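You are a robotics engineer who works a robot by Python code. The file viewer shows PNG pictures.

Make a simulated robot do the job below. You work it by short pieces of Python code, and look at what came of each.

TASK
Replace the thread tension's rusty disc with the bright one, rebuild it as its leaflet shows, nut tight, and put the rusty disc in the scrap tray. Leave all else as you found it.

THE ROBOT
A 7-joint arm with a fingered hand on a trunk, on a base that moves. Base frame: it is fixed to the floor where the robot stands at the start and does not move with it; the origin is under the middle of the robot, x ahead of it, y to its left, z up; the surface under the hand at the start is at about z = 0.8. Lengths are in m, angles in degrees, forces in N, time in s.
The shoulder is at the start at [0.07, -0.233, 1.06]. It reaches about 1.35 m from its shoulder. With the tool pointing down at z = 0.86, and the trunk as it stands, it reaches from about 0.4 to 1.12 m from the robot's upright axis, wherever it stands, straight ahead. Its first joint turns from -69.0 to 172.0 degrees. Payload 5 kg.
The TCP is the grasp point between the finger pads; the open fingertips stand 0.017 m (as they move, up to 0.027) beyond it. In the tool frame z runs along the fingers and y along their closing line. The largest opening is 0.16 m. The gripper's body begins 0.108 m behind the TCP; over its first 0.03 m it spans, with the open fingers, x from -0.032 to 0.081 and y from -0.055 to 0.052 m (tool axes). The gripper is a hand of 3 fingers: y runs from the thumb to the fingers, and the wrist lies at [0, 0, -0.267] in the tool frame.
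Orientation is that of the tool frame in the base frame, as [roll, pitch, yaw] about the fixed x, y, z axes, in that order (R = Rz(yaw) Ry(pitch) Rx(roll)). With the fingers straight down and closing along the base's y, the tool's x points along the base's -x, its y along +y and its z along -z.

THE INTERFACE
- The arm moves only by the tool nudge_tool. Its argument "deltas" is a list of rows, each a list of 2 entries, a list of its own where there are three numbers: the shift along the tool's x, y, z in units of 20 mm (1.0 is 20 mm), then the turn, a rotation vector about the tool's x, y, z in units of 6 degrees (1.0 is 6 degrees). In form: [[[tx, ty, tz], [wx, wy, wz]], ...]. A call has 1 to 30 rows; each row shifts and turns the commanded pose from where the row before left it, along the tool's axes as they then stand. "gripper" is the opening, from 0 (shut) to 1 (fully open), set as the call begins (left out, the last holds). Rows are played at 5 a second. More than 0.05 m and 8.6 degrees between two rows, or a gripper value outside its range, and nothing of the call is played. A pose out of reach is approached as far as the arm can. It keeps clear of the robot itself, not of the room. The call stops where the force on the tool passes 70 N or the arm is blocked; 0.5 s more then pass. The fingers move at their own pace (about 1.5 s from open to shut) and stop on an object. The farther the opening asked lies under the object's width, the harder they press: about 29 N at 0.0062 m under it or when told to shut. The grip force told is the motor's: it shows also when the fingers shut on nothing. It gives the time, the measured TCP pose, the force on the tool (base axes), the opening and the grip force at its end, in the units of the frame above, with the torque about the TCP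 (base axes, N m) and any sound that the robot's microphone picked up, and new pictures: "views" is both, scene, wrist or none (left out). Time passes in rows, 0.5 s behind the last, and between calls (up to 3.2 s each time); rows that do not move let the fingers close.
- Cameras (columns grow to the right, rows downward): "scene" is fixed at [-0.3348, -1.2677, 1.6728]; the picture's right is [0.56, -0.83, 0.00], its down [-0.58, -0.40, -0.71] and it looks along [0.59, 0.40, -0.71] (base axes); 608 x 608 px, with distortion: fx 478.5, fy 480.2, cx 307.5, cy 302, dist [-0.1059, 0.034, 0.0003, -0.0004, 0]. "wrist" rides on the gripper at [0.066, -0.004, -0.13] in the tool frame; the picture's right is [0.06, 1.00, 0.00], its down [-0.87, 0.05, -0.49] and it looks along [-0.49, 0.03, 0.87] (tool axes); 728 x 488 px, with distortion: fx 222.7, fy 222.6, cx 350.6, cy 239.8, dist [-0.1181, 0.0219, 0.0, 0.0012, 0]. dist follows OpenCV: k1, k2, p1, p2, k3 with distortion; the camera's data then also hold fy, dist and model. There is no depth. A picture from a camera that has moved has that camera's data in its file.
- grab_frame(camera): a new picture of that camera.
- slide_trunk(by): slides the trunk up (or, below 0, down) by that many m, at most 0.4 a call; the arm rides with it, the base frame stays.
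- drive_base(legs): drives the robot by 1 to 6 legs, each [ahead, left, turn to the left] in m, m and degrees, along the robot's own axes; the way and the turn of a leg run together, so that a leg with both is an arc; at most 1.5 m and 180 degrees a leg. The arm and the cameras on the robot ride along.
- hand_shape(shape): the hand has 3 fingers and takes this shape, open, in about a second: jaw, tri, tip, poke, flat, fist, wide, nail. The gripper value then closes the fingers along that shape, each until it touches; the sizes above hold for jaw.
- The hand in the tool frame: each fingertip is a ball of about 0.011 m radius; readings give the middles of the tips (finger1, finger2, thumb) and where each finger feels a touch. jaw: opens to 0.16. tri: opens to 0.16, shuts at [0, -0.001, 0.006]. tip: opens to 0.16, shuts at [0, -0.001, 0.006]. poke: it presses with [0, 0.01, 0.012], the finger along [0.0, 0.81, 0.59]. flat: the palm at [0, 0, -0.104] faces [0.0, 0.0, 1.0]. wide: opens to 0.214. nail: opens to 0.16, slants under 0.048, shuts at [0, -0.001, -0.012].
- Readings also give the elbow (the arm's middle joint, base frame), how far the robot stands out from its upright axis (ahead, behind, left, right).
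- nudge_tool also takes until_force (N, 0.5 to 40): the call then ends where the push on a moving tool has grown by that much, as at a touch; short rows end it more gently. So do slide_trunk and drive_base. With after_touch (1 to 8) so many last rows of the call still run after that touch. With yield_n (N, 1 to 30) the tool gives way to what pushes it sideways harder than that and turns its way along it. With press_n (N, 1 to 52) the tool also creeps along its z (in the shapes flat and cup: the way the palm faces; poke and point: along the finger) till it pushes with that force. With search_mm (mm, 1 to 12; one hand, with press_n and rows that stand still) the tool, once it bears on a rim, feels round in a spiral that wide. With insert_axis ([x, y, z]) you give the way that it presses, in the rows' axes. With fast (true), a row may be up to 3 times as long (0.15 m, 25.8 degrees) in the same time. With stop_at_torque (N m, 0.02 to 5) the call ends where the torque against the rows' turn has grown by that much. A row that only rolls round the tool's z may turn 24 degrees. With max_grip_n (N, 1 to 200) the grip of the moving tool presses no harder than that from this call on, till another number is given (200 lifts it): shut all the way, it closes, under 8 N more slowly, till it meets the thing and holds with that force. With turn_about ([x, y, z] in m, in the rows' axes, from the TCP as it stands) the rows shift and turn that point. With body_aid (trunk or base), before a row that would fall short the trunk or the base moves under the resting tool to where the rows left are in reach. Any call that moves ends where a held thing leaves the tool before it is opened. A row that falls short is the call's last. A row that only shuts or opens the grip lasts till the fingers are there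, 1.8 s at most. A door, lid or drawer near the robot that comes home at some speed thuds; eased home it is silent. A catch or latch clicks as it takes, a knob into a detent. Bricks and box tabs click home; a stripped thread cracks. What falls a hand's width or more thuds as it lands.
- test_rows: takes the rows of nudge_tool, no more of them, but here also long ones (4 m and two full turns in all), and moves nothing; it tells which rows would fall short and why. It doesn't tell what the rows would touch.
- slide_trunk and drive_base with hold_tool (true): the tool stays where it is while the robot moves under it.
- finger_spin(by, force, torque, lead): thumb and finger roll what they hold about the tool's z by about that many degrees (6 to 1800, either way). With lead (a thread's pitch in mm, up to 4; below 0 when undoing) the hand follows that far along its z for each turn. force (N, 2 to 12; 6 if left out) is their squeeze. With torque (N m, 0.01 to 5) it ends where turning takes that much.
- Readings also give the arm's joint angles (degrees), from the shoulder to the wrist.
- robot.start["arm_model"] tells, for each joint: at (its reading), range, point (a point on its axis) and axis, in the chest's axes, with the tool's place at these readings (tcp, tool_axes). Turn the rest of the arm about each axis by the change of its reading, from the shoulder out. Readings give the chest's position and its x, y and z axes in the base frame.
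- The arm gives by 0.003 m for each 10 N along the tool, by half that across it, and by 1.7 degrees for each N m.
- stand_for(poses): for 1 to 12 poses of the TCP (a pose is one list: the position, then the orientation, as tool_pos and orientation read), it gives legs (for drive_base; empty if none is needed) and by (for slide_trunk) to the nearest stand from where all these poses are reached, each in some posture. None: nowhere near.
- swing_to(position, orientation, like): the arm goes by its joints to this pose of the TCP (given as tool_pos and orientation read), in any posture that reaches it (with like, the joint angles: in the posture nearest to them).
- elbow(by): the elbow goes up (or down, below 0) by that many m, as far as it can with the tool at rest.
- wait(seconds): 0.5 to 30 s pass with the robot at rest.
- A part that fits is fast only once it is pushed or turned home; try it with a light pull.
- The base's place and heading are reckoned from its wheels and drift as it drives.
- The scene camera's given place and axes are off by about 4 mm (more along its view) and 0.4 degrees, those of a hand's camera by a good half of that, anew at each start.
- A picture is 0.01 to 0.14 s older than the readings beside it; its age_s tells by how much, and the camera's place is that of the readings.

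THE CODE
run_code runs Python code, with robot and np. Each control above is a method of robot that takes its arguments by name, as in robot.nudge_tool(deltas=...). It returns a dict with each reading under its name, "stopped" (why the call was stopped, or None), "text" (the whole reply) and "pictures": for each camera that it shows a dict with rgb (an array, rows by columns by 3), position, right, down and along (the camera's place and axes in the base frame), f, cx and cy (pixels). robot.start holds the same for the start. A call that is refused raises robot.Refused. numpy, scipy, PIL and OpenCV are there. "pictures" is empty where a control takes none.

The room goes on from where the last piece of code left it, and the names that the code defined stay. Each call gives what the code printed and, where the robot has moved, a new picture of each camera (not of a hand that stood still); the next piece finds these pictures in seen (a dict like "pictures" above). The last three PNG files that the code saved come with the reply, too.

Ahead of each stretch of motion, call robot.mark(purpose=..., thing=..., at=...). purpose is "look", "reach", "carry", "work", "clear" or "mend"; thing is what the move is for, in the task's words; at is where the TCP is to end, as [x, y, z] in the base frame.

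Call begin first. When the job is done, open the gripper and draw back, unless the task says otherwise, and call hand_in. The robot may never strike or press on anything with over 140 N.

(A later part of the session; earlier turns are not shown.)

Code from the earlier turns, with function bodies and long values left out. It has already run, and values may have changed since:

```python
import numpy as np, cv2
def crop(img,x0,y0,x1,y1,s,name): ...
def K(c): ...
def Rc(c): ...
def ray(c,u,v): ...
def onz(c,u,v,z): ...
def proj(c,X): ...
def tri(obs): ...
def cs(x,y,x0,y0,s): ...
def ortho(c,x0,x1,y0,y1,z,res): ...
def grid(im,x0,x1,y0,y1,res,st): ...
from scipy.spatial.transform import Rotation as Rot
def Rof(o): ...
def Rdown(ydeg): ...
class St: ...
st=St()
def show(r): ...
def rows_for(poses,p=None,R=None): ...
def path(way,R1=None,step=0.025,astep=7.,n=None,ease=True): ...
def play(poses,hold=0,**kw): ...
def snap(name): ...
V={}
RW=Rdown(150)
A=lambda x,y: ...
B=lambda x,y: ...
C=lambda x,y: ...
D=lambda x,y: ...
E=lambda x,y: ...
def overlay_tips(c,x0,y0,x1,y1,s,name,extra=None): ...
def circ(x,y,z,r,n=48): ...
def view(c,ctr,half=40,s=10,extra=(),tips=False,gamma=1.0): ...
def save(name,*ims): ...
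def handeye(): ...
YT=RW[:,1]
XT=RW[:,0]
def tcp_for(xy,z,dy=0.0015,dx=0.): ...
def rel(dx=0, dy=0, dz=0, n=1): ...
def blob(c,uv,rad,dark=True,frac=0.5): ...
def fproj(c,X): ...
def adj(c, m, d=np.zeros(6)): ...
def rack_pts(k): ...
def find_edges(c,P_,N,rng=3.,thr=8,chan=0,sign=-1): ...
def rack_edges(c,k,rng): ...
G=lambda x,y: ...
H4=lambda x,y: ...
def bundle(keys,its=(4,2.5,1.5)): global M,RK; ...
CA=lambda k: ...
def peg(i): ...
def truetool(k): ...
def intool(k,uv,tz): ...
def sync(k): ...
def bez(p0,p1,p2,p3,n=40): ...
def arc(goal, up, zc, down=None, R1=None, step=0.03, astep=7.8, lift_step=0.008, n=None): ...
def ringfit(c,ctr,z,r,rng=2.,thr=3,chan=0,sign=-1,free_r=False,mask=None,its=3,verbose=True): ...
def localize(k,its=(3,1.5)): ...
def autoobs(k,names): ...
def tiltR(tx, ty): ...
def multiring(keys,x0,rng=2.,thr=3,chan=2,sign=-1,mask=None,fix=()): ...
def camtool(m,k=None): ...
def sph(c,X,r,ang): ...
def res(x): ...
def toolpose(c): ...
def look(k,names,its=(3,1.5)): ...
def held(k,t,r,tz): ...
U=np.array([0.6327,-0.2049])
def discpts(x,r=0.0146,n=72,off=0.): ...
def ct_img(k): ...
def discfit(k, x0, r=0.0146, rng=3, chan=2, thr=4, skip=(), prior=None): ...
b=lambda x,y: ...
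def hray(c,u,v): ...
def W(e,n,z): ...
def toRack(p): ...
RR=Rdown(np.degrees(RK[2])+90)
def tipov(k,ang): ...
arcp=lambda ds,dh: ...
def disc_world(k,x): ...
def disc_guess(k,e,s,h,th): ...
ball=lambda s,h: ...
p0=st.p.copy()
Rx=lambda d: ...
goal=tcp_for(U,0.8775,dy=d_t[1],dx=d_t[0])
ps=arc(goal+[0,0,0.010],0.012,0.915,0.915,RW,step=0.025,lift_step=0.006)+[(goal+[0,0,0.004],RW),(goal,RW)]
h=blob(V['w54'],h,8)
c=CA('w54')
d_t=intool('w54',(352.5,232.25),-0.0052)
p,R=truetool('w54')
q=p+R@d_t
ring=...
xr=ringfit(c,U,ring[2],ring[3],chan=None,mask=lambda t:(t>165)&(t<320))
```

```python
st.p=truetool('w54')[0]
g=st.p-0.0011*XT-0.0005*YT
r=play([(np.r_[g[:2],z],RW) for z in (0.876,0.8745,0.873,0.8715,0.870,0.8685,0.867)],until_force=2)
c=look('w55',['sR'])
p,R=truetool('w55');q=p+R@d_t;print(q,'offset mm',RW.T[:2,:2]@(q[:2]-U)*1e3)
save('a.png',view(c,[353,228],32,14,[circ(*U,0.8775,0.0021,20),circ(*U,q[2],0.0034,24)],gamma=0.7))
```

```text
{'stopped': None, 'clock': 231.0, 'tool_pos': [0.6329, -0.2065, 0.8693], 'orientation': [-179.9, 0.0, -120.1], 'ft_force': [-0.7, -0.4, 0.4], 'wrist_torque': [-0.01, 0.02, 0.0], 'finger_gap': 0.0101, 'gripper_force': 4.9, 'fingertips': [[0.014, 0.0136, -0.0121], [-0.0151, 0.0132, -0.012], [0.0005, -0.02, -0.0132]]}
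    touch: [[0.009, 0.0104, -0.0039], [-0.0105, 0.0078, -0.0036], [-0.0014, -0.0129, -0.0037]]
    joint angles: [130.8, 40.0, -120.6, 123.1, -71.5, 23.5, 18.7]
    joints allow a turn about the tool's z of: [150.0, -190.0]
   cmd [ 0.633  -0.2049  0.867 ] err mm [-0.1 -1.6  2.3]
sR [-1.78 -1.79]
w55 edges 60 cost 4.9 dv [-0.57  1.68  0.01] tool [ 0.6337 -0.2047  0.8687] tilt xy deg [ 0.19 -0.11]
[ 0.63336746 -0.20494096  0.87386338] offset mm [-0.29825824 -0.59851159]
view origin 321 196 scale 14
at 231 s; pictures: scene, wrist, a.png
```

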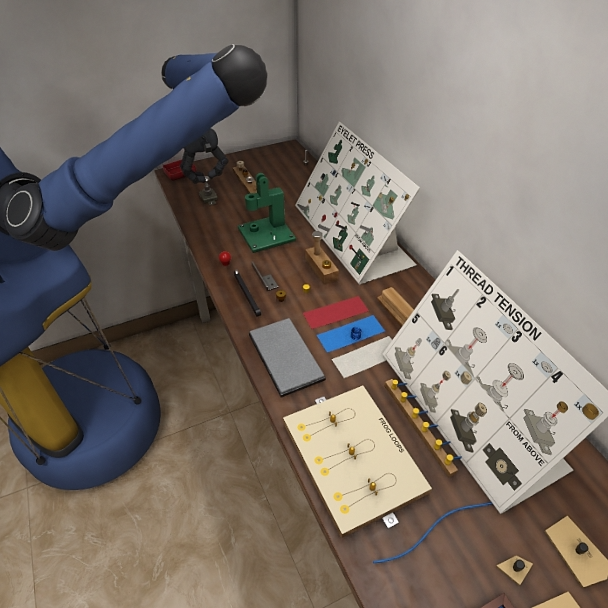

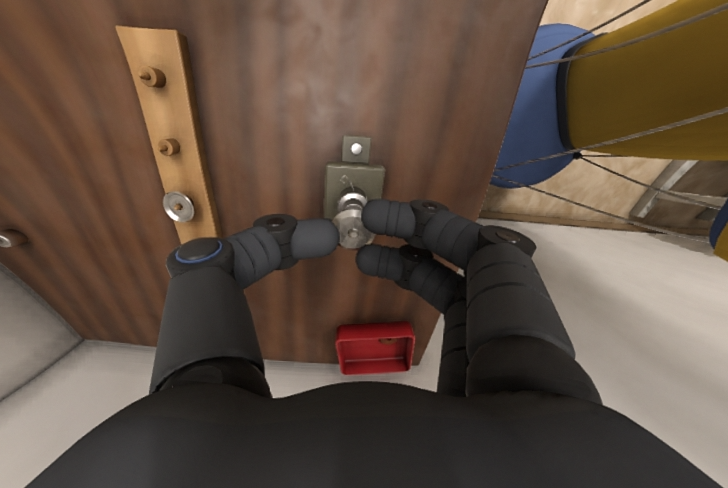

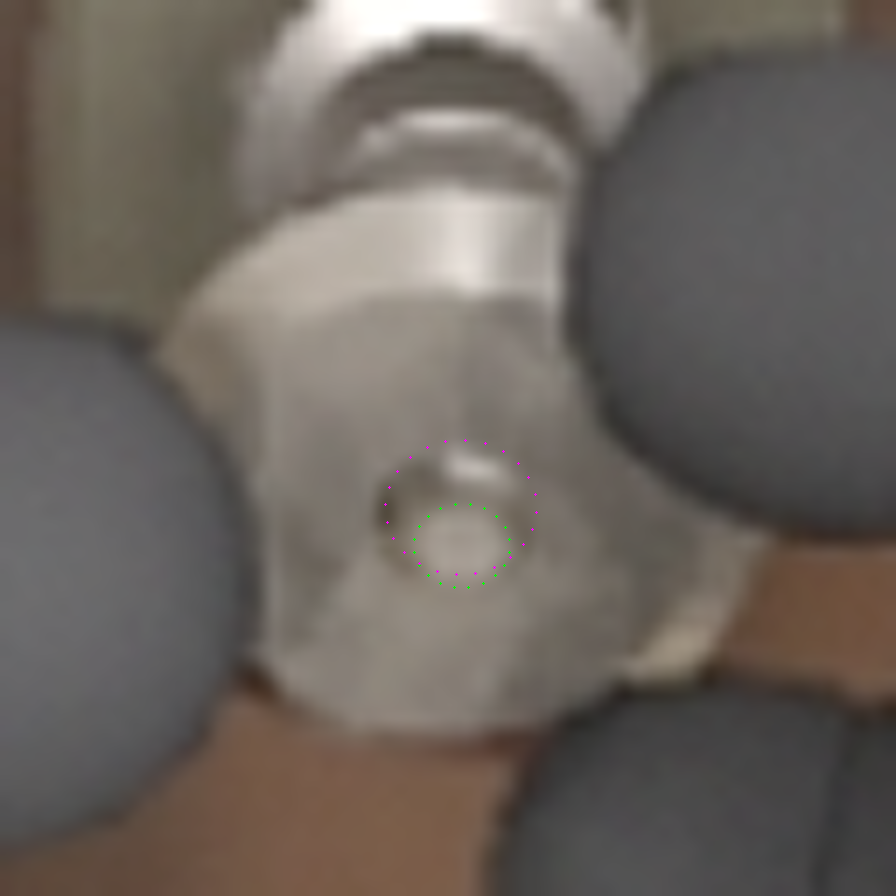

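```python
st.p=truetool('w55')[0]
g=st.p+0.0004*YT
r=play([(np.r_[g[:2],z],RW) for z in (0.864,0.859,0.854,0.849,0.845,0.8425,0.8410)],until_force=3.5)
c=look('w56',['sR'])
p,R=truetool('w56');q=p+R@d_t;print(q,'offset mm',RW.T[:2,:2]@(q[:2]-U)*1e3)
```

```text
{'stopped': None, 'clock': 232.9, 'tool_pos': [0.6326, -0.2049, 0.8414], 'orientation': [-179.9, 0.0, -120.1], 'ft_force': [-1.3, -1.1, 1.6], 'wrist_torque': [-0.01, -0.03, 0.0], 'finger_gap': 0.0101, 'gripper_force': 4.9, 'fingertips': [[0.014, 0.0136, -0.0121], [-0.0151, 0.0132, -0.012], [0.0005, -0.02, -0.0132]]}
    touch: [[0.0096, 0.01, -0.0043], [-0.0108, 0.0072, -0.0047], [-0.0007, -0.0126, -0.0047]]
    joint angles: [128.7, 39.8, -121.6, 123.7, -70.0, 20.7, 19.5]
    joints allow a turn about the tool's z of: [150.0, -190.0]
   cmd [ 0.6333 -0.2045  0.841 ] err mm [-0.7 -0.4  0.4]
sR [ 0.55 -1.3 ]
w56 edges 51 cost 7.6 dv [ 0.56  0.42 -0.58] tool [ 0.6334 -0.204   0.8408] tilt xy deg [ 0.18 -0.12]
[ 0.63304591 -0.20419576  0.84599739] offset mm [-0.7828452   0.05255798]
at 233 s; pictures: scene, wrist
```

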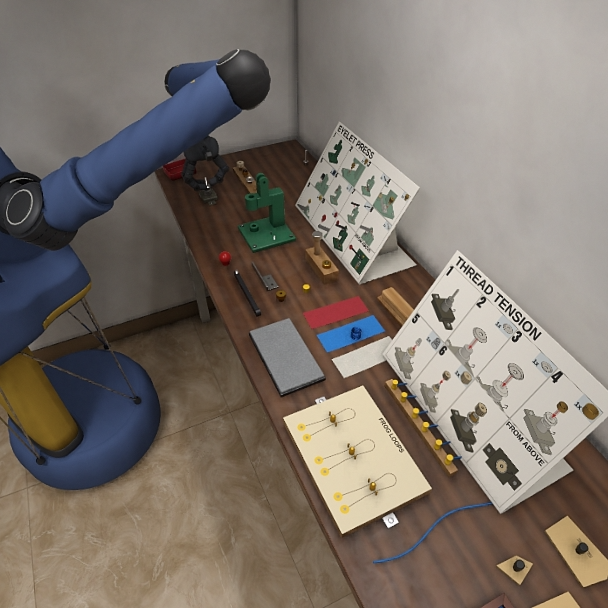

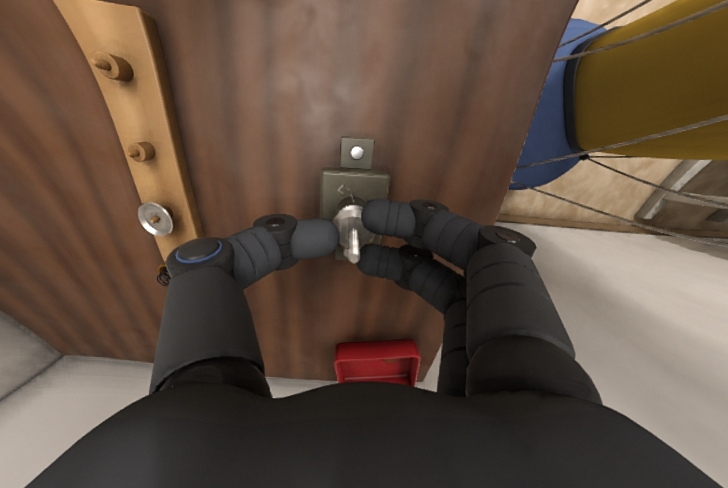

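```python
st.p=truetool('w56')[0]
robot.mark(purpose='clear',thing='the bright disc on the stud',at=list(st.p+[0,0,0.048]))
r=play([(st.p.copy(),st.R)]*3+[(st.p+[0,0,z],st.R) for z in (0.005,0.016,0.032,0.048)],gripper=0.21)
c=look('w57',['sR'])
goal=tcp_for(peg(3),0.833,dy=0.0015,dx=-0.0005)
robot.mark(purpose='reach',thing='the good disc on its peg',at=list(goal-[0,0,0.0115]))
r=play(arc(goal,0,0.90,0.89,RW,step=0.03),hold=1)
c=look('w58',['sR','p1sh'])
x=multiring(['w58','w31','w33','w56','w38'],[*peg(3),0.825,0.0146])
x=ringfit(c,x[:2],x[2],0.0146,chan=2,free_r=True,rng=2).tolist()+[x[2]]
p,R=truetool('w58');print('rim in tool mm',R.T@(np.r_[x[:2],x[3]]-p)*1e3)
save('a.png',view(CA('w57'),[*U,0.846],35,10,[circ(*U,0.8445,0.0146)],gamma=0.7),view(c,[*U,0.85],35,10,[circ(*U,0.8437,0.0146)],gamma=0.7))
```

```text
{'stopped': None, 'clock': 235.5, 'tool_pos': [0.6327, -0.2031, 0.8893], 'orientation': [-179.9, 0.1, -120.1], 'ft_force': [1.3, 0.1, -0.4], 'wrist_torque': [-0.03, -0.04, 0.0], 'finger_gap': 0.0309, 'gripper_force': 0.1, 'fingertips': [[0.0147, 0.027, -0.0123], [-0.0145, 0.0263, -0.0119], [-0.0003, -0.0293, -0.0142]]}
    joint angles: [132.2, 39.8, -120.0, 122.7, -72.2, 25.4, 18.5]
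    joints allow a turn about the tool's z of: [150.0, -190.0]
   cmd [ 0.6334 -0.204   0.8888] err mm [-0.7  0.9  0.5]
sR [-0.51  0.2 ]
w57 edges 65 cost 2.2 dv [-0.27  0.08 -0.1 ] tool [ 0.6334 -0.2025  0.8894] tilt xy deg [ 0.22 -0.04]
{'stopped': None, 'clock': 237.7, 'tool_pos': [0.7723, -0.277, 0.8316], 'orientation': [-180.0, 0.0, -120.1], 'ft_force': [-0.6, -0.3, 0.4], 'wrist_torque': [-0.02, 0.0, 0.01], 'finger_gap': 0.0309, 'gripper_force': 0.1, 'fingertips': [[0.0147, 0.027, -0.0123], [-0.0145, 0.0263, -0.0119], [-0.0003, -0.0293, -0.0142]]}
    joint angles: [125.6, 38.1, -127.3, 103.5, -70.5, 22.9, 0.4]
    joints allow a turn about the tool's z of: [170.0, -170.0]
   cmd [ 0.7722 -0.2768  0.833 ] err mm [ 0.1 -0.2 -1.4]
sR [-1.47  1.55]
ring [ 0.72075 -0.36122  0.00588] n 60 rms 0.2
p1sh [0.04 0.71]
w58 edges 58 cost 12.9 dv [-0.28 -0.14 -0.07] tool [ 0.7733 -0.2771  0.8318] tilt xy deg [ 0.08 -0.13]
ring [ 0.77167 -0.27494  0.82406  0.01472] n 294 rms 0.34
ring [ 0.77176 -0.27473  0.0147 ] n 60 rms 0.27
rim in tool mm [-1.3005209   2.56094509  7.72657347]
view origin 316 168 scale 10
view origin 553 209 scale 10
at 238 s; pictures: scene, wrist, a.png
```

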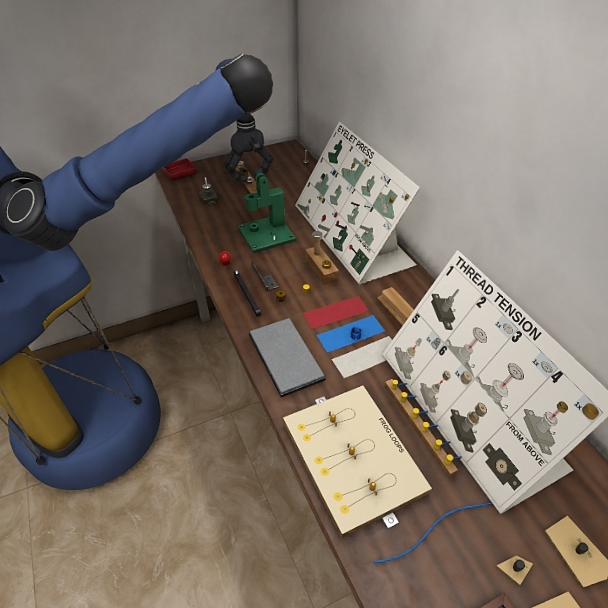

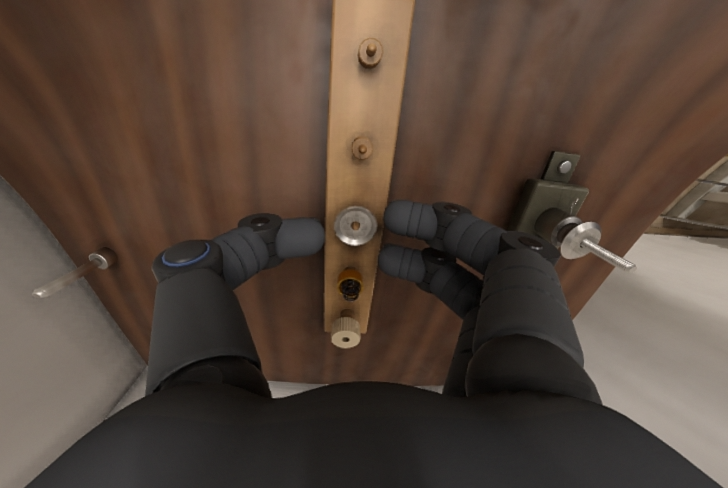

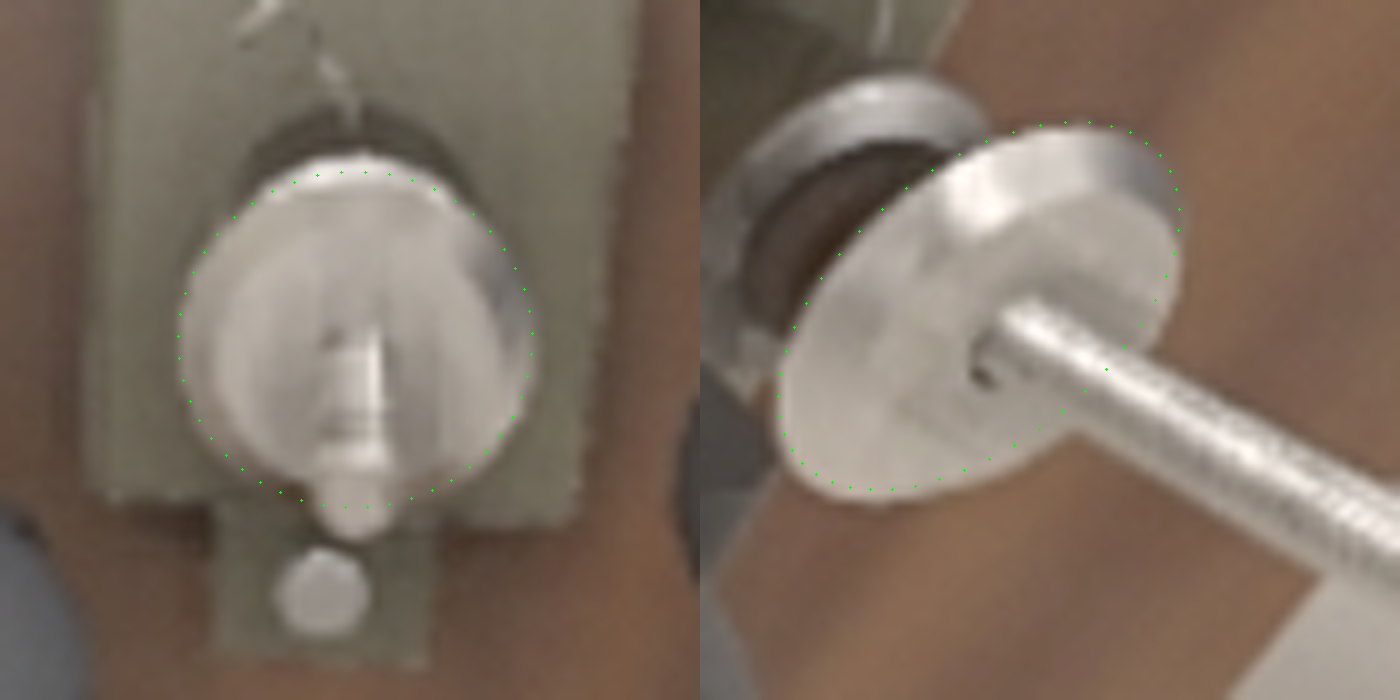

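```python
print(x, st.p, truetool('w58')[0])
```

```text
[0.7717573257258745, -0.27473345887673084, 0.014700274857469438, np.float64(0.8240563085098098)] [ 0.77222734 -0.27678698  0.833     ] [ 0.77331832 -0.27711992  0.83179051]
at 238 s; pictures: none, as the robot has not moved
```

```python
st.p=truetool('w58')[0]
g=tcp_for(x[:2],0.8212,dy=0.0015,dx=-0.0004)
robot.mark(purpose='reach',thing='the good disc',at=[float(v) for v in g])
r=play(path([g],step=0.004),until_force=3)
c=look('w59',['sR','p1sh'])
print(truetool('w59')[0])
x2=ringfit(c,x[:2],x[3],0.0147,chan=2)
p,R=truetool('w59');print('disc in tool',R.T@(np.r_[x2[:2],x[3]]-p)*1e3)
save('a.png',view(c,np.r_[x[:2],x[3]],60,7,[circ(x2[0],x2[1],x[3],0.0147)]))
```

```text
{'stopped': None, 'clock': 238.9, 'tool_pos': [0.7728, -0.277, 0.8218], 'orientation': [-179.9, 0.0, -120.1], 'ft_force': [0.7, 0.1, -0.6], 'wrist_torque': [-0.02, 0.02, 0.01], 'finger_gap': 0.0309, 'gripper_force': 0.1, 'fingertips': [[0.0147, 0.027, -0.0123], [-0.0145, 0.0263, -0.0119], [-0.0003, -0.0293, -0.0142]]}
    joint angles: [124.9, 38.2, -127.3, 103.8, -70.1, 22.1, 0.8]
    joints allow a turn about the tool's z of: [170.0, -170.0]
   cmd [ 0.7729 -0.2758  0.8212] err mm [-0.1 -1.2  0.6]
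sR [-1.63  1.69]
ring [ 0.72027 -0.36087  0.0059 ] n 60 rms 0.23
p1sh [1.25 1.  ]
w59 edges 46 cost 12.7 dv [ 0.22 -0.4   0.67] tool [ 0.7725 -0.2764  0.8226] tilt xy deg [ 0.13 -0.03]
[ 0.77247264 -0.27638444  0.82263725]
ring [ 0.77175 -0.27467  0.0147 ] n 60 rms 0.43
disc in tool [-1.12559527  1.47569249 -1.42148653]
view origin 294 172 scale 7
at 239 s; pictures: scene, wrist, a.png
```

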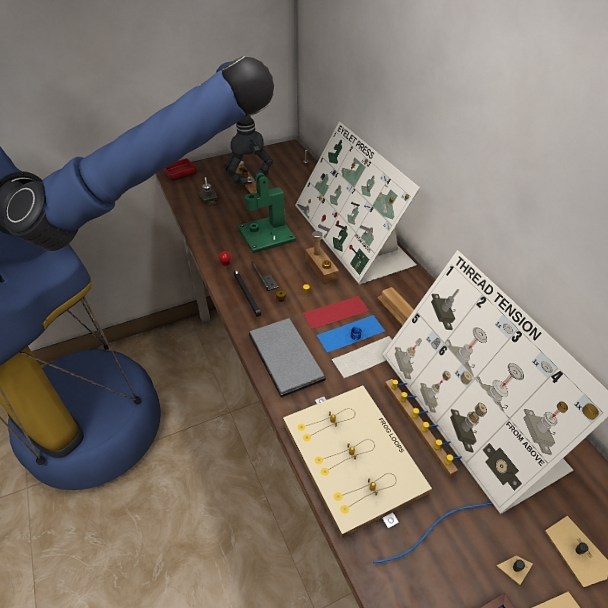

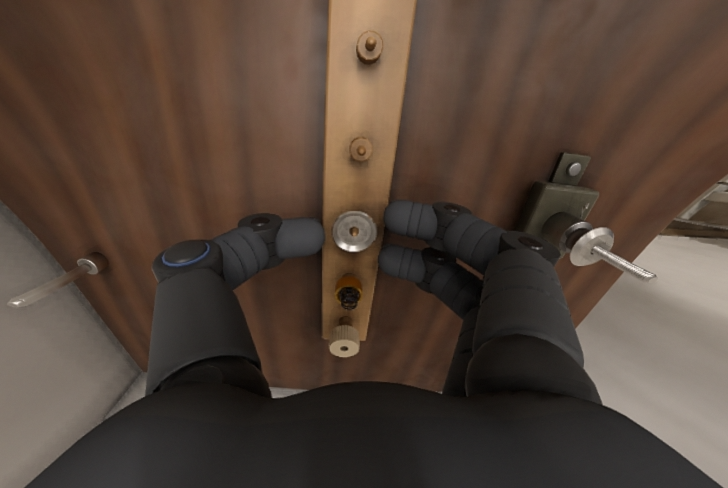

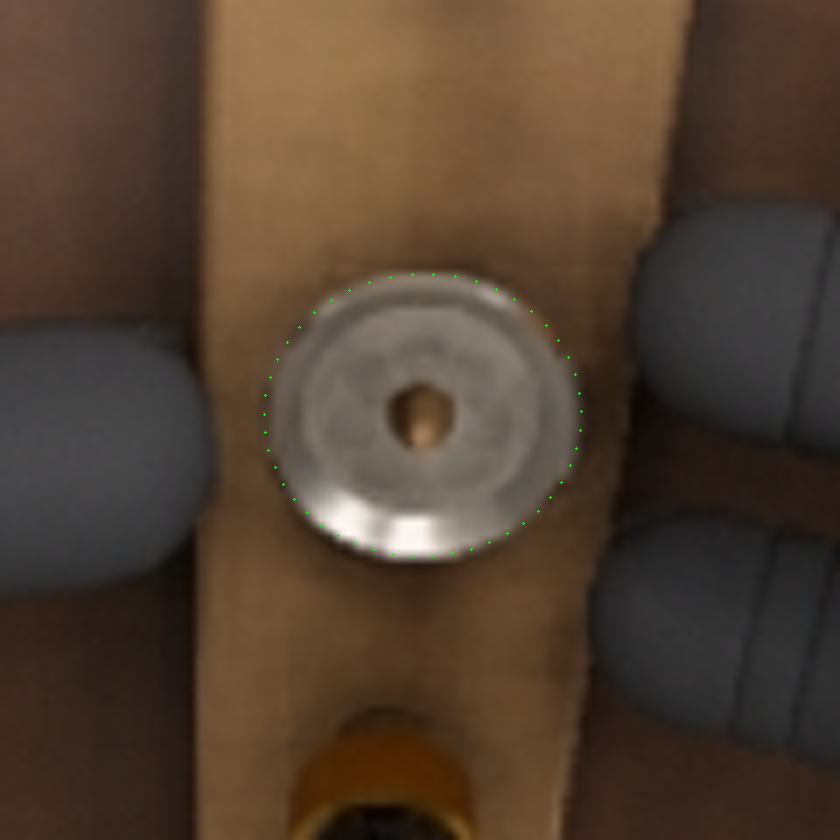

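```python
r=play(rel(dx=-0.0005,dz=0.0016))
robot.mark(purpose='reach',thing='the good disc',at=[float(v) for v in st.p])
r=play([],hold=5,gripper=0,max_grip_n=5)
c=look('w60',['sR','p1sh'])
xd=discfit('w60',[-0.0005,0.0015,-0.003,0,0])
save('a.png',view(c,np.r_[x[:2],x[3]],60,7))
```

```text
{'stopped': None, 'clock': 239.5, 'tool_pos': [0.772, -0.2746, 0.8217], 'orientation': [-179.9, 0.0, -120.1], 'ft_force': [-0.3, -0.7, 0.6], 'wrist_torque': [-0.01, 0.03, 0.01], 'finger_gap': 0.0309, 'gripper_force': 0.1, 'fingertips': [[0.0147, 0.027, -0.0123], [-0.0145, 0.0263, -0.0119], [-0.0003, -0.0293, -0.0142]]}
    joint angles: [124.8, 38.2, -127.2, 103.8, -70.0, 22.0, 0.8]
    joints allow a turn about the tool's z of: [170.0, -170.0]
   cmd [ 0.7731 -0.2754  0.8196] err mm [-1.1  0.8  2.1]
{'stopped': None, 'clock': 241.4, 'tool_pos': [0.7705, -0.2781, 0.8216], 'orientation': [-180.0, 0.0, -120.1], 'ft_force': [-2.2, -2.9, 1.9], 'wrist_torque': [-0.01, -0.04, -0.01], 'finger_gap': 0.0108, 'gripper_force': 4.5, 'fingertips': [[0.0147, 0.0128, -0.0109], [-0.0151, 0.0169, -0.0117], [0.0002, -0.021, -0.0134]]}
    mean force: [-1.33, -0.55, 0.85]
    touch: [[0.009, 0.0082, -0.0027], [-0.0093, 0.0096, -0.0017], [-0.0002, -0.0129, -0.0029]]
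    joint angles: [124.8, 38.2, -127.2, 103.8, -70.1, 22.1, 0.8]
    joints allow a turn about the tool's z of: [170.0, -170.0]
   cmd [ 0.7731 -0.2754  0.8196] err mm [-2.6 -2.7  2. ]
sR [-1.65  0.25]
ring [ 0.72017 -0.36172  0.00593] n 60 rms 0.24
p1sh [ 0.68 -0.87]
w60 edges 50 cost 13.5 dv [0.32 0.34 0.49] tool [ 0.7719 -0.2767  0.8218] tilt xy deg [ 0.16 -0.11]
w60 disc in tool mm [-2.16  0.49 -1.78] tilt about x,y deg [ 1.6 -4.3] n 45 rms 0.37
view origin 293 173 scale 7
at 241 s; pictures: scene, wrist, a.png
```

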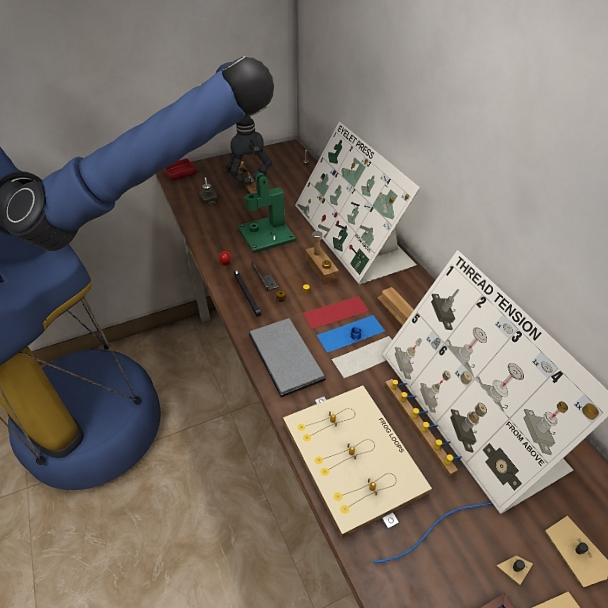

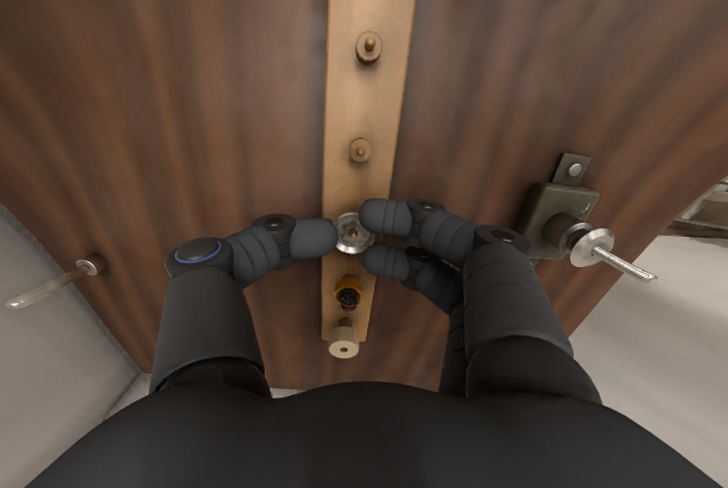

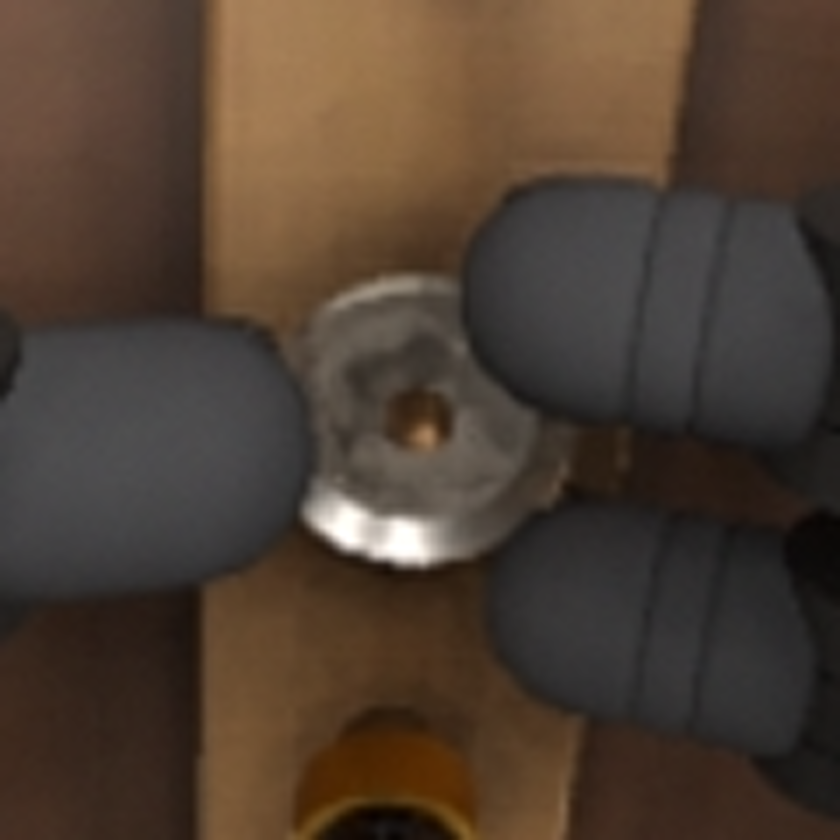

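```python
st.p=truetool('w60')[0]
robot.mark(purpose='carry',thing='the good disc',at=[float(U[0]),float(U[1]),0.848])
r=play(path([st.p+[0,0,0.014]],n=5))
c=look('w61',['sR','p1sh'])
xd=discfit('w61',xd)
p,R=truetool('w61')
save('a.png',view(c,p,60,7))
```

```text
{'stopped': None, 'clock': 242.8, 'tool_pos': [0.7709, -0.2748, 0.8345], 'orientation': [-179.9, 0.1, -120.1], 'ft_force': [-0.4, 0.5, 0.0], 'wrist_torque': [-0.04, 0.01, -0.01], 'finger_gap': 0.0107, 'gripper_force': 3.4, 'fingertips': [[0.0147, 0.0128, -0.0109], [-0.0151, 0.0169, -0.0117], [0.0002, -0.021, -0.0134]]}
    touch: [[0.0087, 0.0073, -0.0034], [-0.0097, 0.0096, -0.002], [-0.0001, -0.0129, -0.003]]
    joint angles: [125.6, 38.2, -126.8, 103.6, -70.9, 22.9, 0.5]
    joints allow a turn about the tool's z of: [170.0, -170.0]
   cmd [ 0.7719 -0.2767  0.8358] err mm [-1.   1.9 -1.3]
sR [-1.46  1.27]
ring [ 0.72056 -0.36059  0.00586] n 60 rms 0.2
p1sh [0.87 1.72]
w61 edges 53 cost 9.8 dv [ 0.01 -0.65  0.8 ] tool [ 0.7723 -0.2755  0.8349] tilt xy deg [0.14 0.04]
w61 disc in tool mm [-2.68  0.53 -0.83] tilt about x,y deg [ 1.8 -6. ] n 40 rms 0.39
view origin 292 169 scale 7
at 243 s; pictures: scene, wrist, a.png
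```

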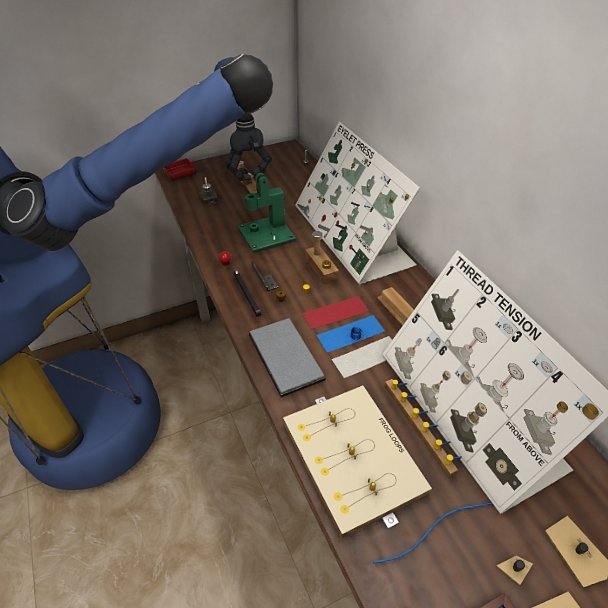

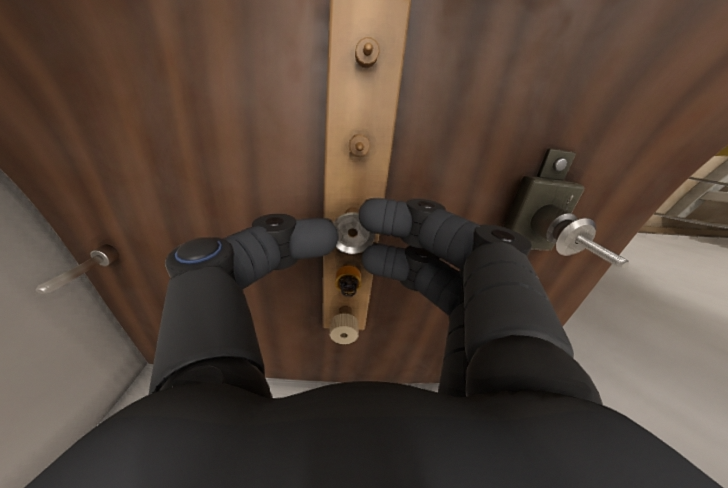

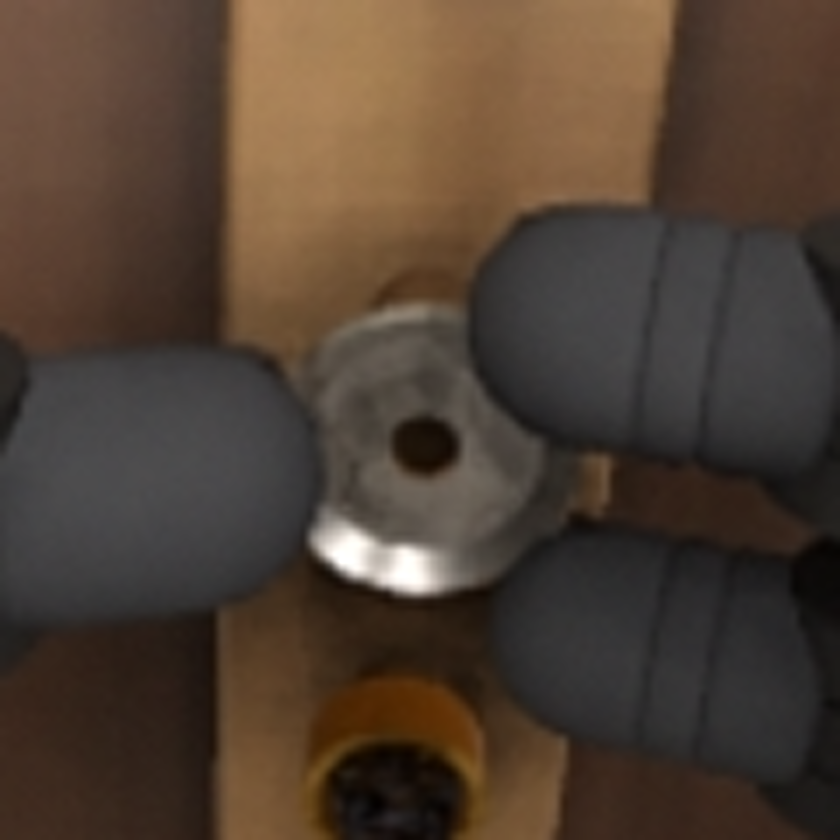

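```python
uvh=blob(V['w61'],(352.3,232.2),4);print(uvh)
uvh=np.array(uvh[:2]) if len(np.ravel(uvh))>2 else np.array(uvh)
for tz in (-0.002,-0.0005,0.001): print(tz,intool('w61',uvh,tz)*1e3)
hh=intool('w61',uvh,-0.0005)
st.p=truetool('w61')[0]
g=tcp_for(U,0.8830,dy=hh[1],dx=hh[0])
robot.mark(purpose='carry',thing='the good disc',at=[float(g[0]),float(g[1]),0.848])
r=play(arc(g,0.012,0.912,down=0.905,step=0.022,lift_step=0.012))
c=look('w62',['sR'])
p,R=truetool('w62')
print('stud top in tool',R.T@(np.r_[U[:2],0.8775]-p)*1e3)
save('a.png',view(c,p,40,11,[circ(U[0],U[1],0.8775,0.003)]))
```

```text
[352.42672304 232.06818612]
-0.002 [-1.0691357   0.34957995 -2.        ]
-0.0005 [-1.84026729  0.41912371 -0.5       ]
0.001 [-2.61139888  0.48866747  1.        ]
{'stopped': None, 'clock': 245.7, 'tool_pos': [0.631, -0.2078, 0.8833], 'orientation': [-179.9, 0.0, -120.1], 'ft_force': [-0.1, -0.2, 0.0], 'wrist_torque': [-0.01, 0.01, -0.02], 'finger_gap': 0.01, 'gripper_force': 2.8, 'fingertips': [[0.0147, 0.0128, -0.0109], [-0.0151, 0.0169, -0.0117], [0.0002, -0.021, -0.0134]]}
    touch: [[0.0091, 0.0081, -0.0029], [-0.0098, 0.0096, -0.0025], [-0.0002, -0.0132, -0.0034]]
    joint angles: [132.2, 40.2, -120.6, 123.2, -72.0, 24.8, 18.5]
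    joints allow a turn about the tool's z of: [150.0, -190.0]
   cmd [ 0.6321 -0.2067  0.883 ] err mm [-1.1 -1.1  0.3]
sR [-0.87  0.32]
w62 edges 65 cost 3.7 dv [-0.48  0.21 -0.99] tool [ 0.6315 -0.2075  0.8833] tilt xy deg [ 0.24 -0.13]
stud top in tool [-2.89477571  0.31561614  5.82307154]
view origin 312 189 scale 11
at 246 s; pictures: scene, wrist, a.png
```

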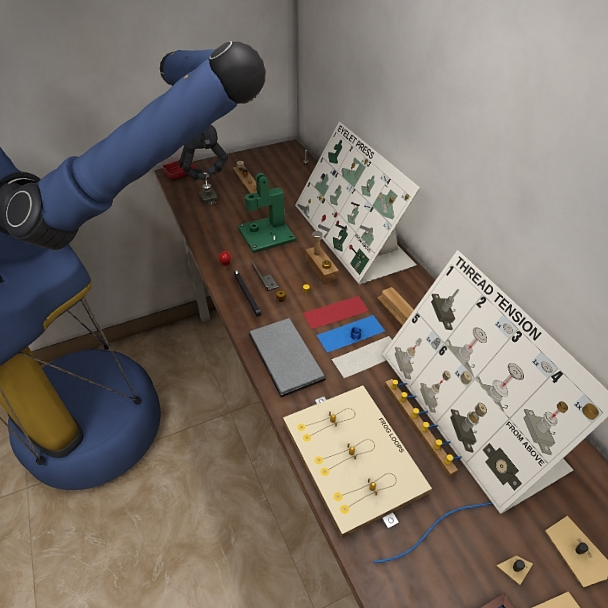

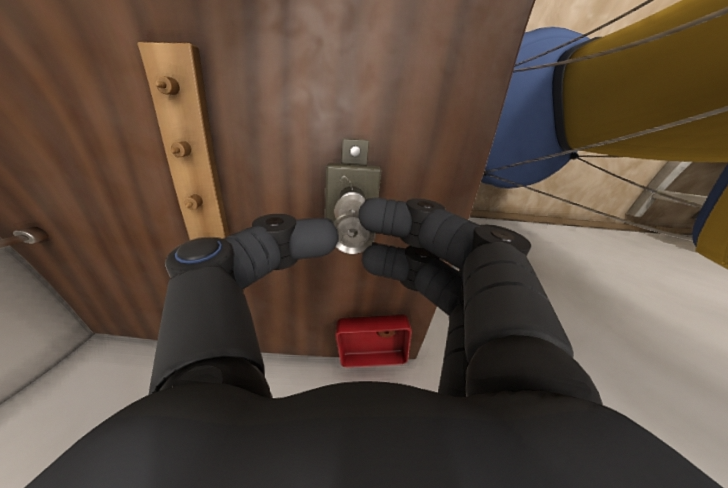

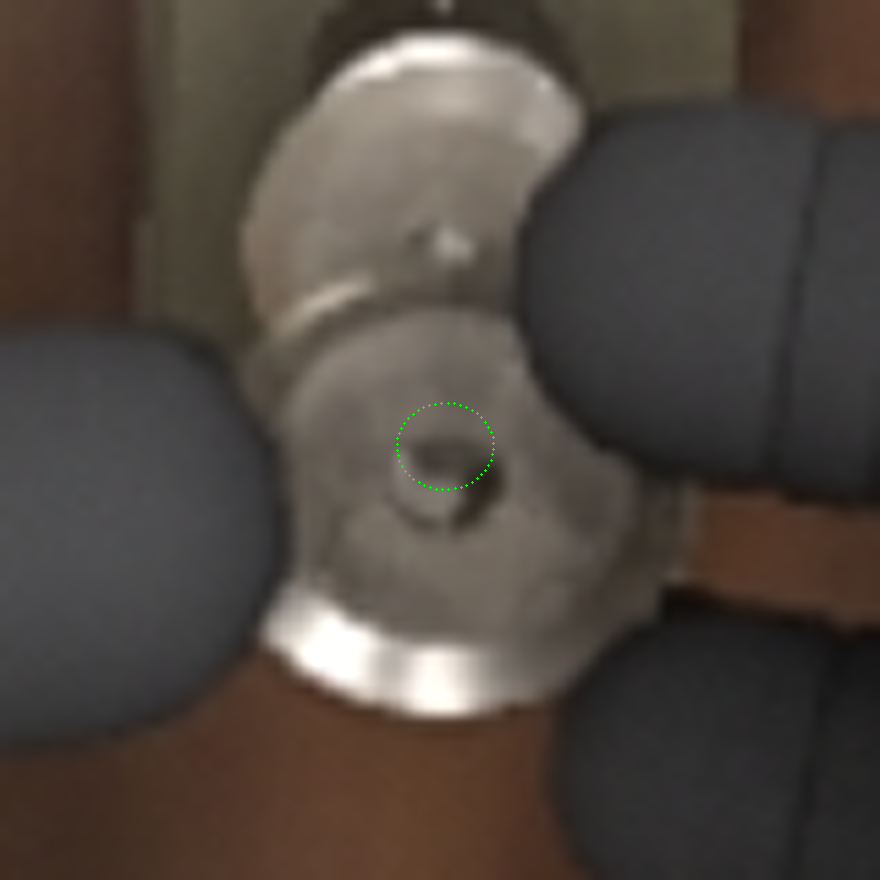

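```python
st.p=truetool('w62')[0]
a=st.p-0.0011*XT+[0,0,-0.002]
b=np.r_[a[:2],0.869]
r=play(path([a,b],step=0.003,ease=False),until_force=2)
c=look('w63',['sR'])
p,R=truetool('w63')
print('stud top in tool',R.T@(np.r_[U[:2],0.8775]-p)*1e3)
save('a.png',view(c,p,40,11,[circ(U[0],U[1],0.8775,0.003)]))
```

```text
{'stopped': "stopped in row 4: the force on the tool changed by as much as was asked; the commanded pose now lies on the row's line, as far along as the tool got", 'clock': 247.0, 'tool_pos': [0.6316, -0.2045, 0.8766], 'orientation': [-179.9, 0.0, -120.1], 'ft_force': [1.6, -0.8, 0.7], 'wrist_torque': [0.03, -0.03, 0.03], 'finger_gap': 0.011, 'gripper_force': 4.4, 'fingertips': [[0.0144, 0.012, -0.0113], [-0.015, 0.0171, -0.0118], [0.0002, -0.021, -0.0134]]}
    touch: [[0.0093, 0.0083, -0.003], [-0.01, 0.0097, -0.0032], [-0.0002, -0.0131, -0.0031]]
    joint angles: [131.5, 40.1, -120.5, 123.2, -71.8, 24.2, 18.7]
    joints allow a turn about the tool's z of: [150.0, -190.0]
    stopped in row 4: the force on the tool changed by as much as was asked; the commanded pose now lies on the row's line, as far along as the tool got
   cmd [ 0.632  -0.2066  0.869 ] err mm [-0.4  2.1  7.6]
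sR [-0.63 -1.65]
w63 edges 64 cost 4.0 dv [0.09 1.2  0.85] tool [ 0.6318 -0.2054  0.8775] tilt xy deg [ 0.14 -0.03]
stud top in tool [-0.89757821 -0.53992338 -0.03339921]
view origin 312 189 scale 11
at 247 s; pictures: scene, wrist, a.png
```

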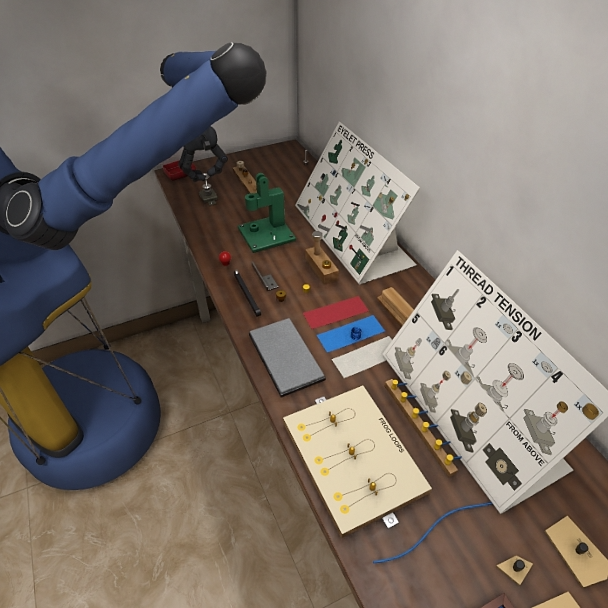

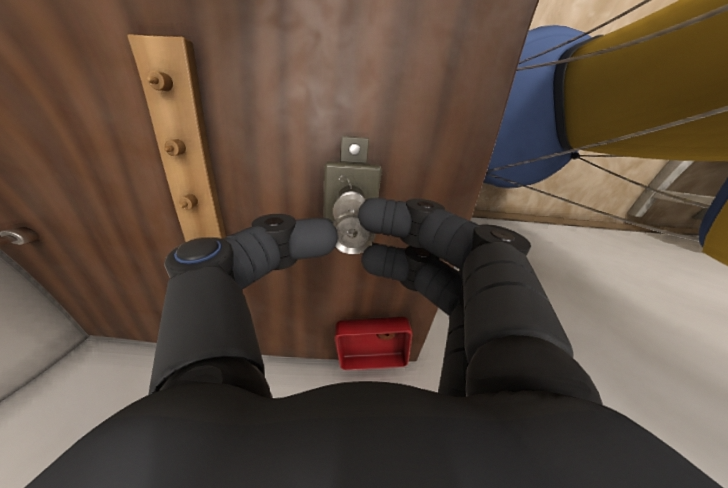

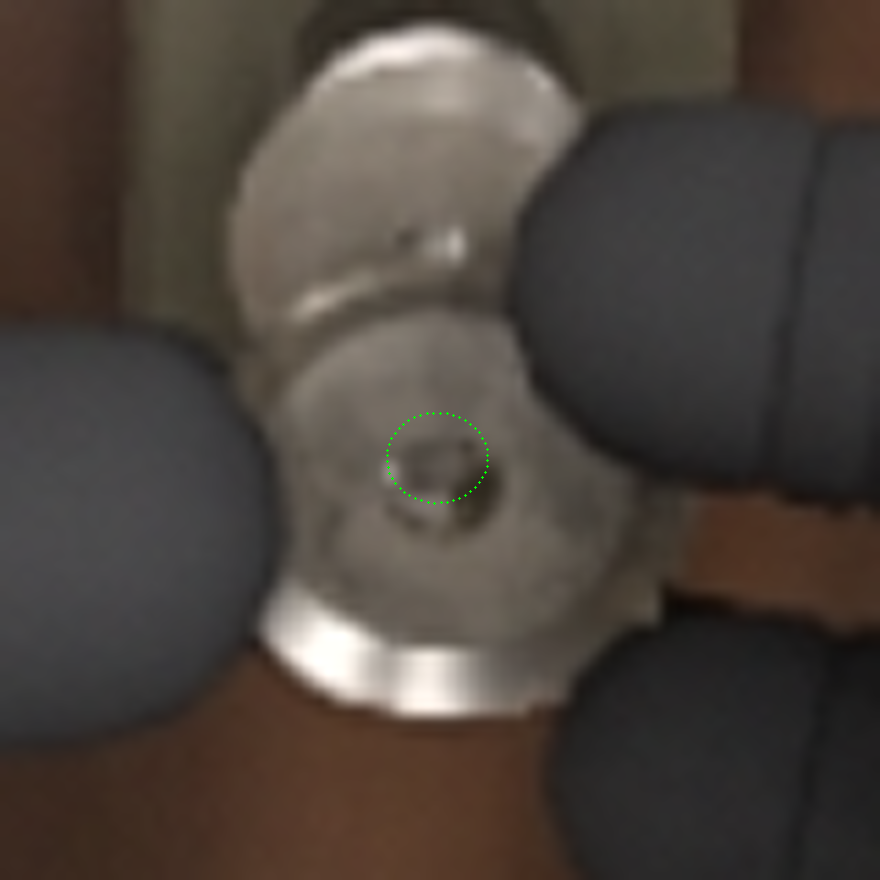

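```python
st.p=truetool('w63')[0]
a=st.p-0.0008*YT+0.0004*XT+[0,0,-0.0005]
b=np.r_[a[:2],0.8478]
r=play(path([a],n=1)+[(a+(b-a)*t,st.R) for t in np.linspace(0,1,9)[1:]],until_force=3.5)
c=look('w64',['sR'])
p,R=truetool('w64')
print('stud top in tool',R.T@(np.r_[U[:2],0.8775]-p)*1e3)
save('a.png',view(c,p,40,11,[circ(U[0],U[1],0.8775,0.003)]))
```

```text
{'stopped': None, 'clock': 249.1, 'tool_pos': [0.6332, -0.2074, 0.8475], 'orientation': [-180.0, 0.0, -120.1], 'ft_force': [-1.0, -1.1, 0.8], 'wrist_torque': [0.03, 0.01, 0.0], 'finger_gap': 0.011, 'gripper_force': 3.7, 'fingertips': [[0.0144, 0.012, -0.0113], [-0.0153, 0.0171, -0.0104], [0.0002, -0.021, -0.0134]]}
    touch: [[0.0096, 0.0077, -0.0021], [-0.01, 0.0097, -0.0035], [0.0002, -0.0129, -0.003]]
    joint angles: [128.9, 40.3, -121.0, 123.7, -70.8, 21.3, 19.1]
    joints allow a turn about the tool's z of: [150.0, -190.0]
   cmd [ 0.6323 -0.2062  0.8478] err mm [ 0.9 -1.2 -0.3]
sR [0.4  0.27]
w64 edges 61 cost 4.0 dv [ 0.05 -0.44  0.71] tool [ 0.6324 -0.2064  0.8472] tilt xy deg [ 0.21 -0.12]
stud top in tool [ -1.41289673   0.32557162 -30.29003709]
view origin 312 189 scale 11
at 249 s; pictures: scene, wrist, a.png
```

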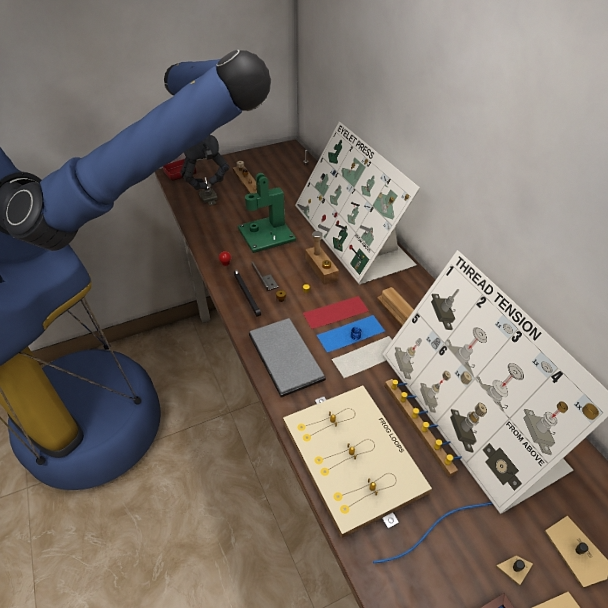

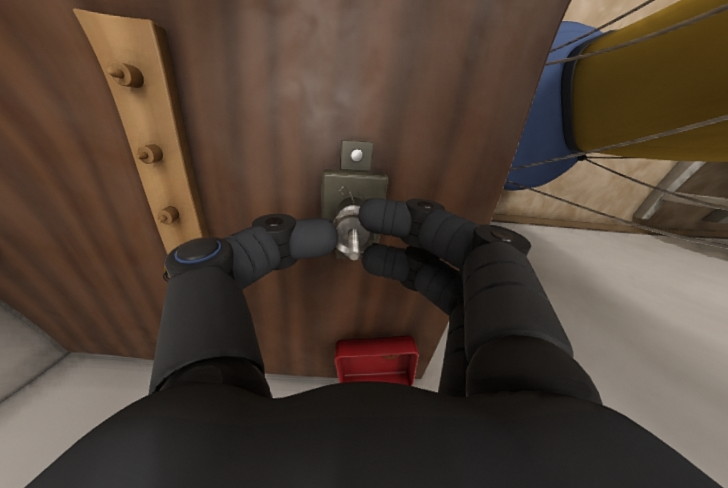

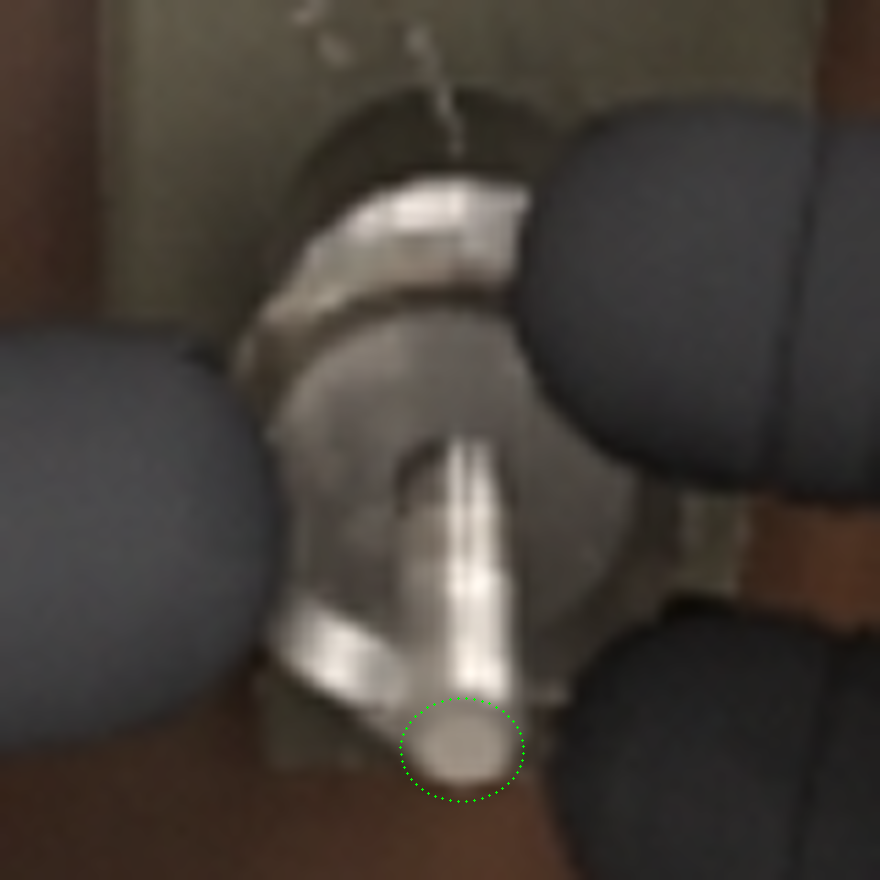

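```python
st.p=truetool('w64')[0]
g=np.r_[st.p[:2],0.905]
robot.mark(purpose='clear',thing='the good disc',at=[float(v) for v in g])
r=play([(st.p.copy(),st.R)]*3+path([g],step=0.014),gripper=0.21)
c=look('w65',['sR'])
save('a.png',view(c,np.r_[U[:2],0.852],35,12,[circ(U[0],U[1],0.8505,0.0147),circ(U[0],U[1],0.8437,0.0147)]),view(c,np.r_[U[:2],0.852],35,12))
```

```text
{'stopped': None, 'clock': 252.3, 'tool_pos': [0.6321, -0.2066, 0.9062], 'orientation': [-179.9, 0.1, -120.1], 'ft_force': [-0.3, -0.2, 0.2], 'wrist_torque': [-0.01, -0.02, -0.03], 'finger_gap': 0.0329, 'gripper_force': 0.0, 'fingertips': [[0.0154, 0.0271, -0.0113], [-0.0148, 0.0268, -0.0114], [0.0, -0.0284, -0.0133]]}
    joint angles: [133.0, 40.2, -119.0, 122.3, -73.7, 26.7, 17.7]
    joints allow a turn about the tool's z of: [150.0, -190.0]
   cmd [ 0.6324 -0.2064  0.905 ] err mm [-0.3 -0.2  1.2]
sR [-0.42  0.61]
w65 edges 66 cost 2.0 dv [-0.46 -0.24 -0.11] tool [ 0.6323 -0.2055  0.906 ] tilt xy deg [ 0.19 -0.05]
view origin 316 167 scale 12
view origin 316 167 scale 12
at 252 s; pictures: scene, wrist, a.png
```

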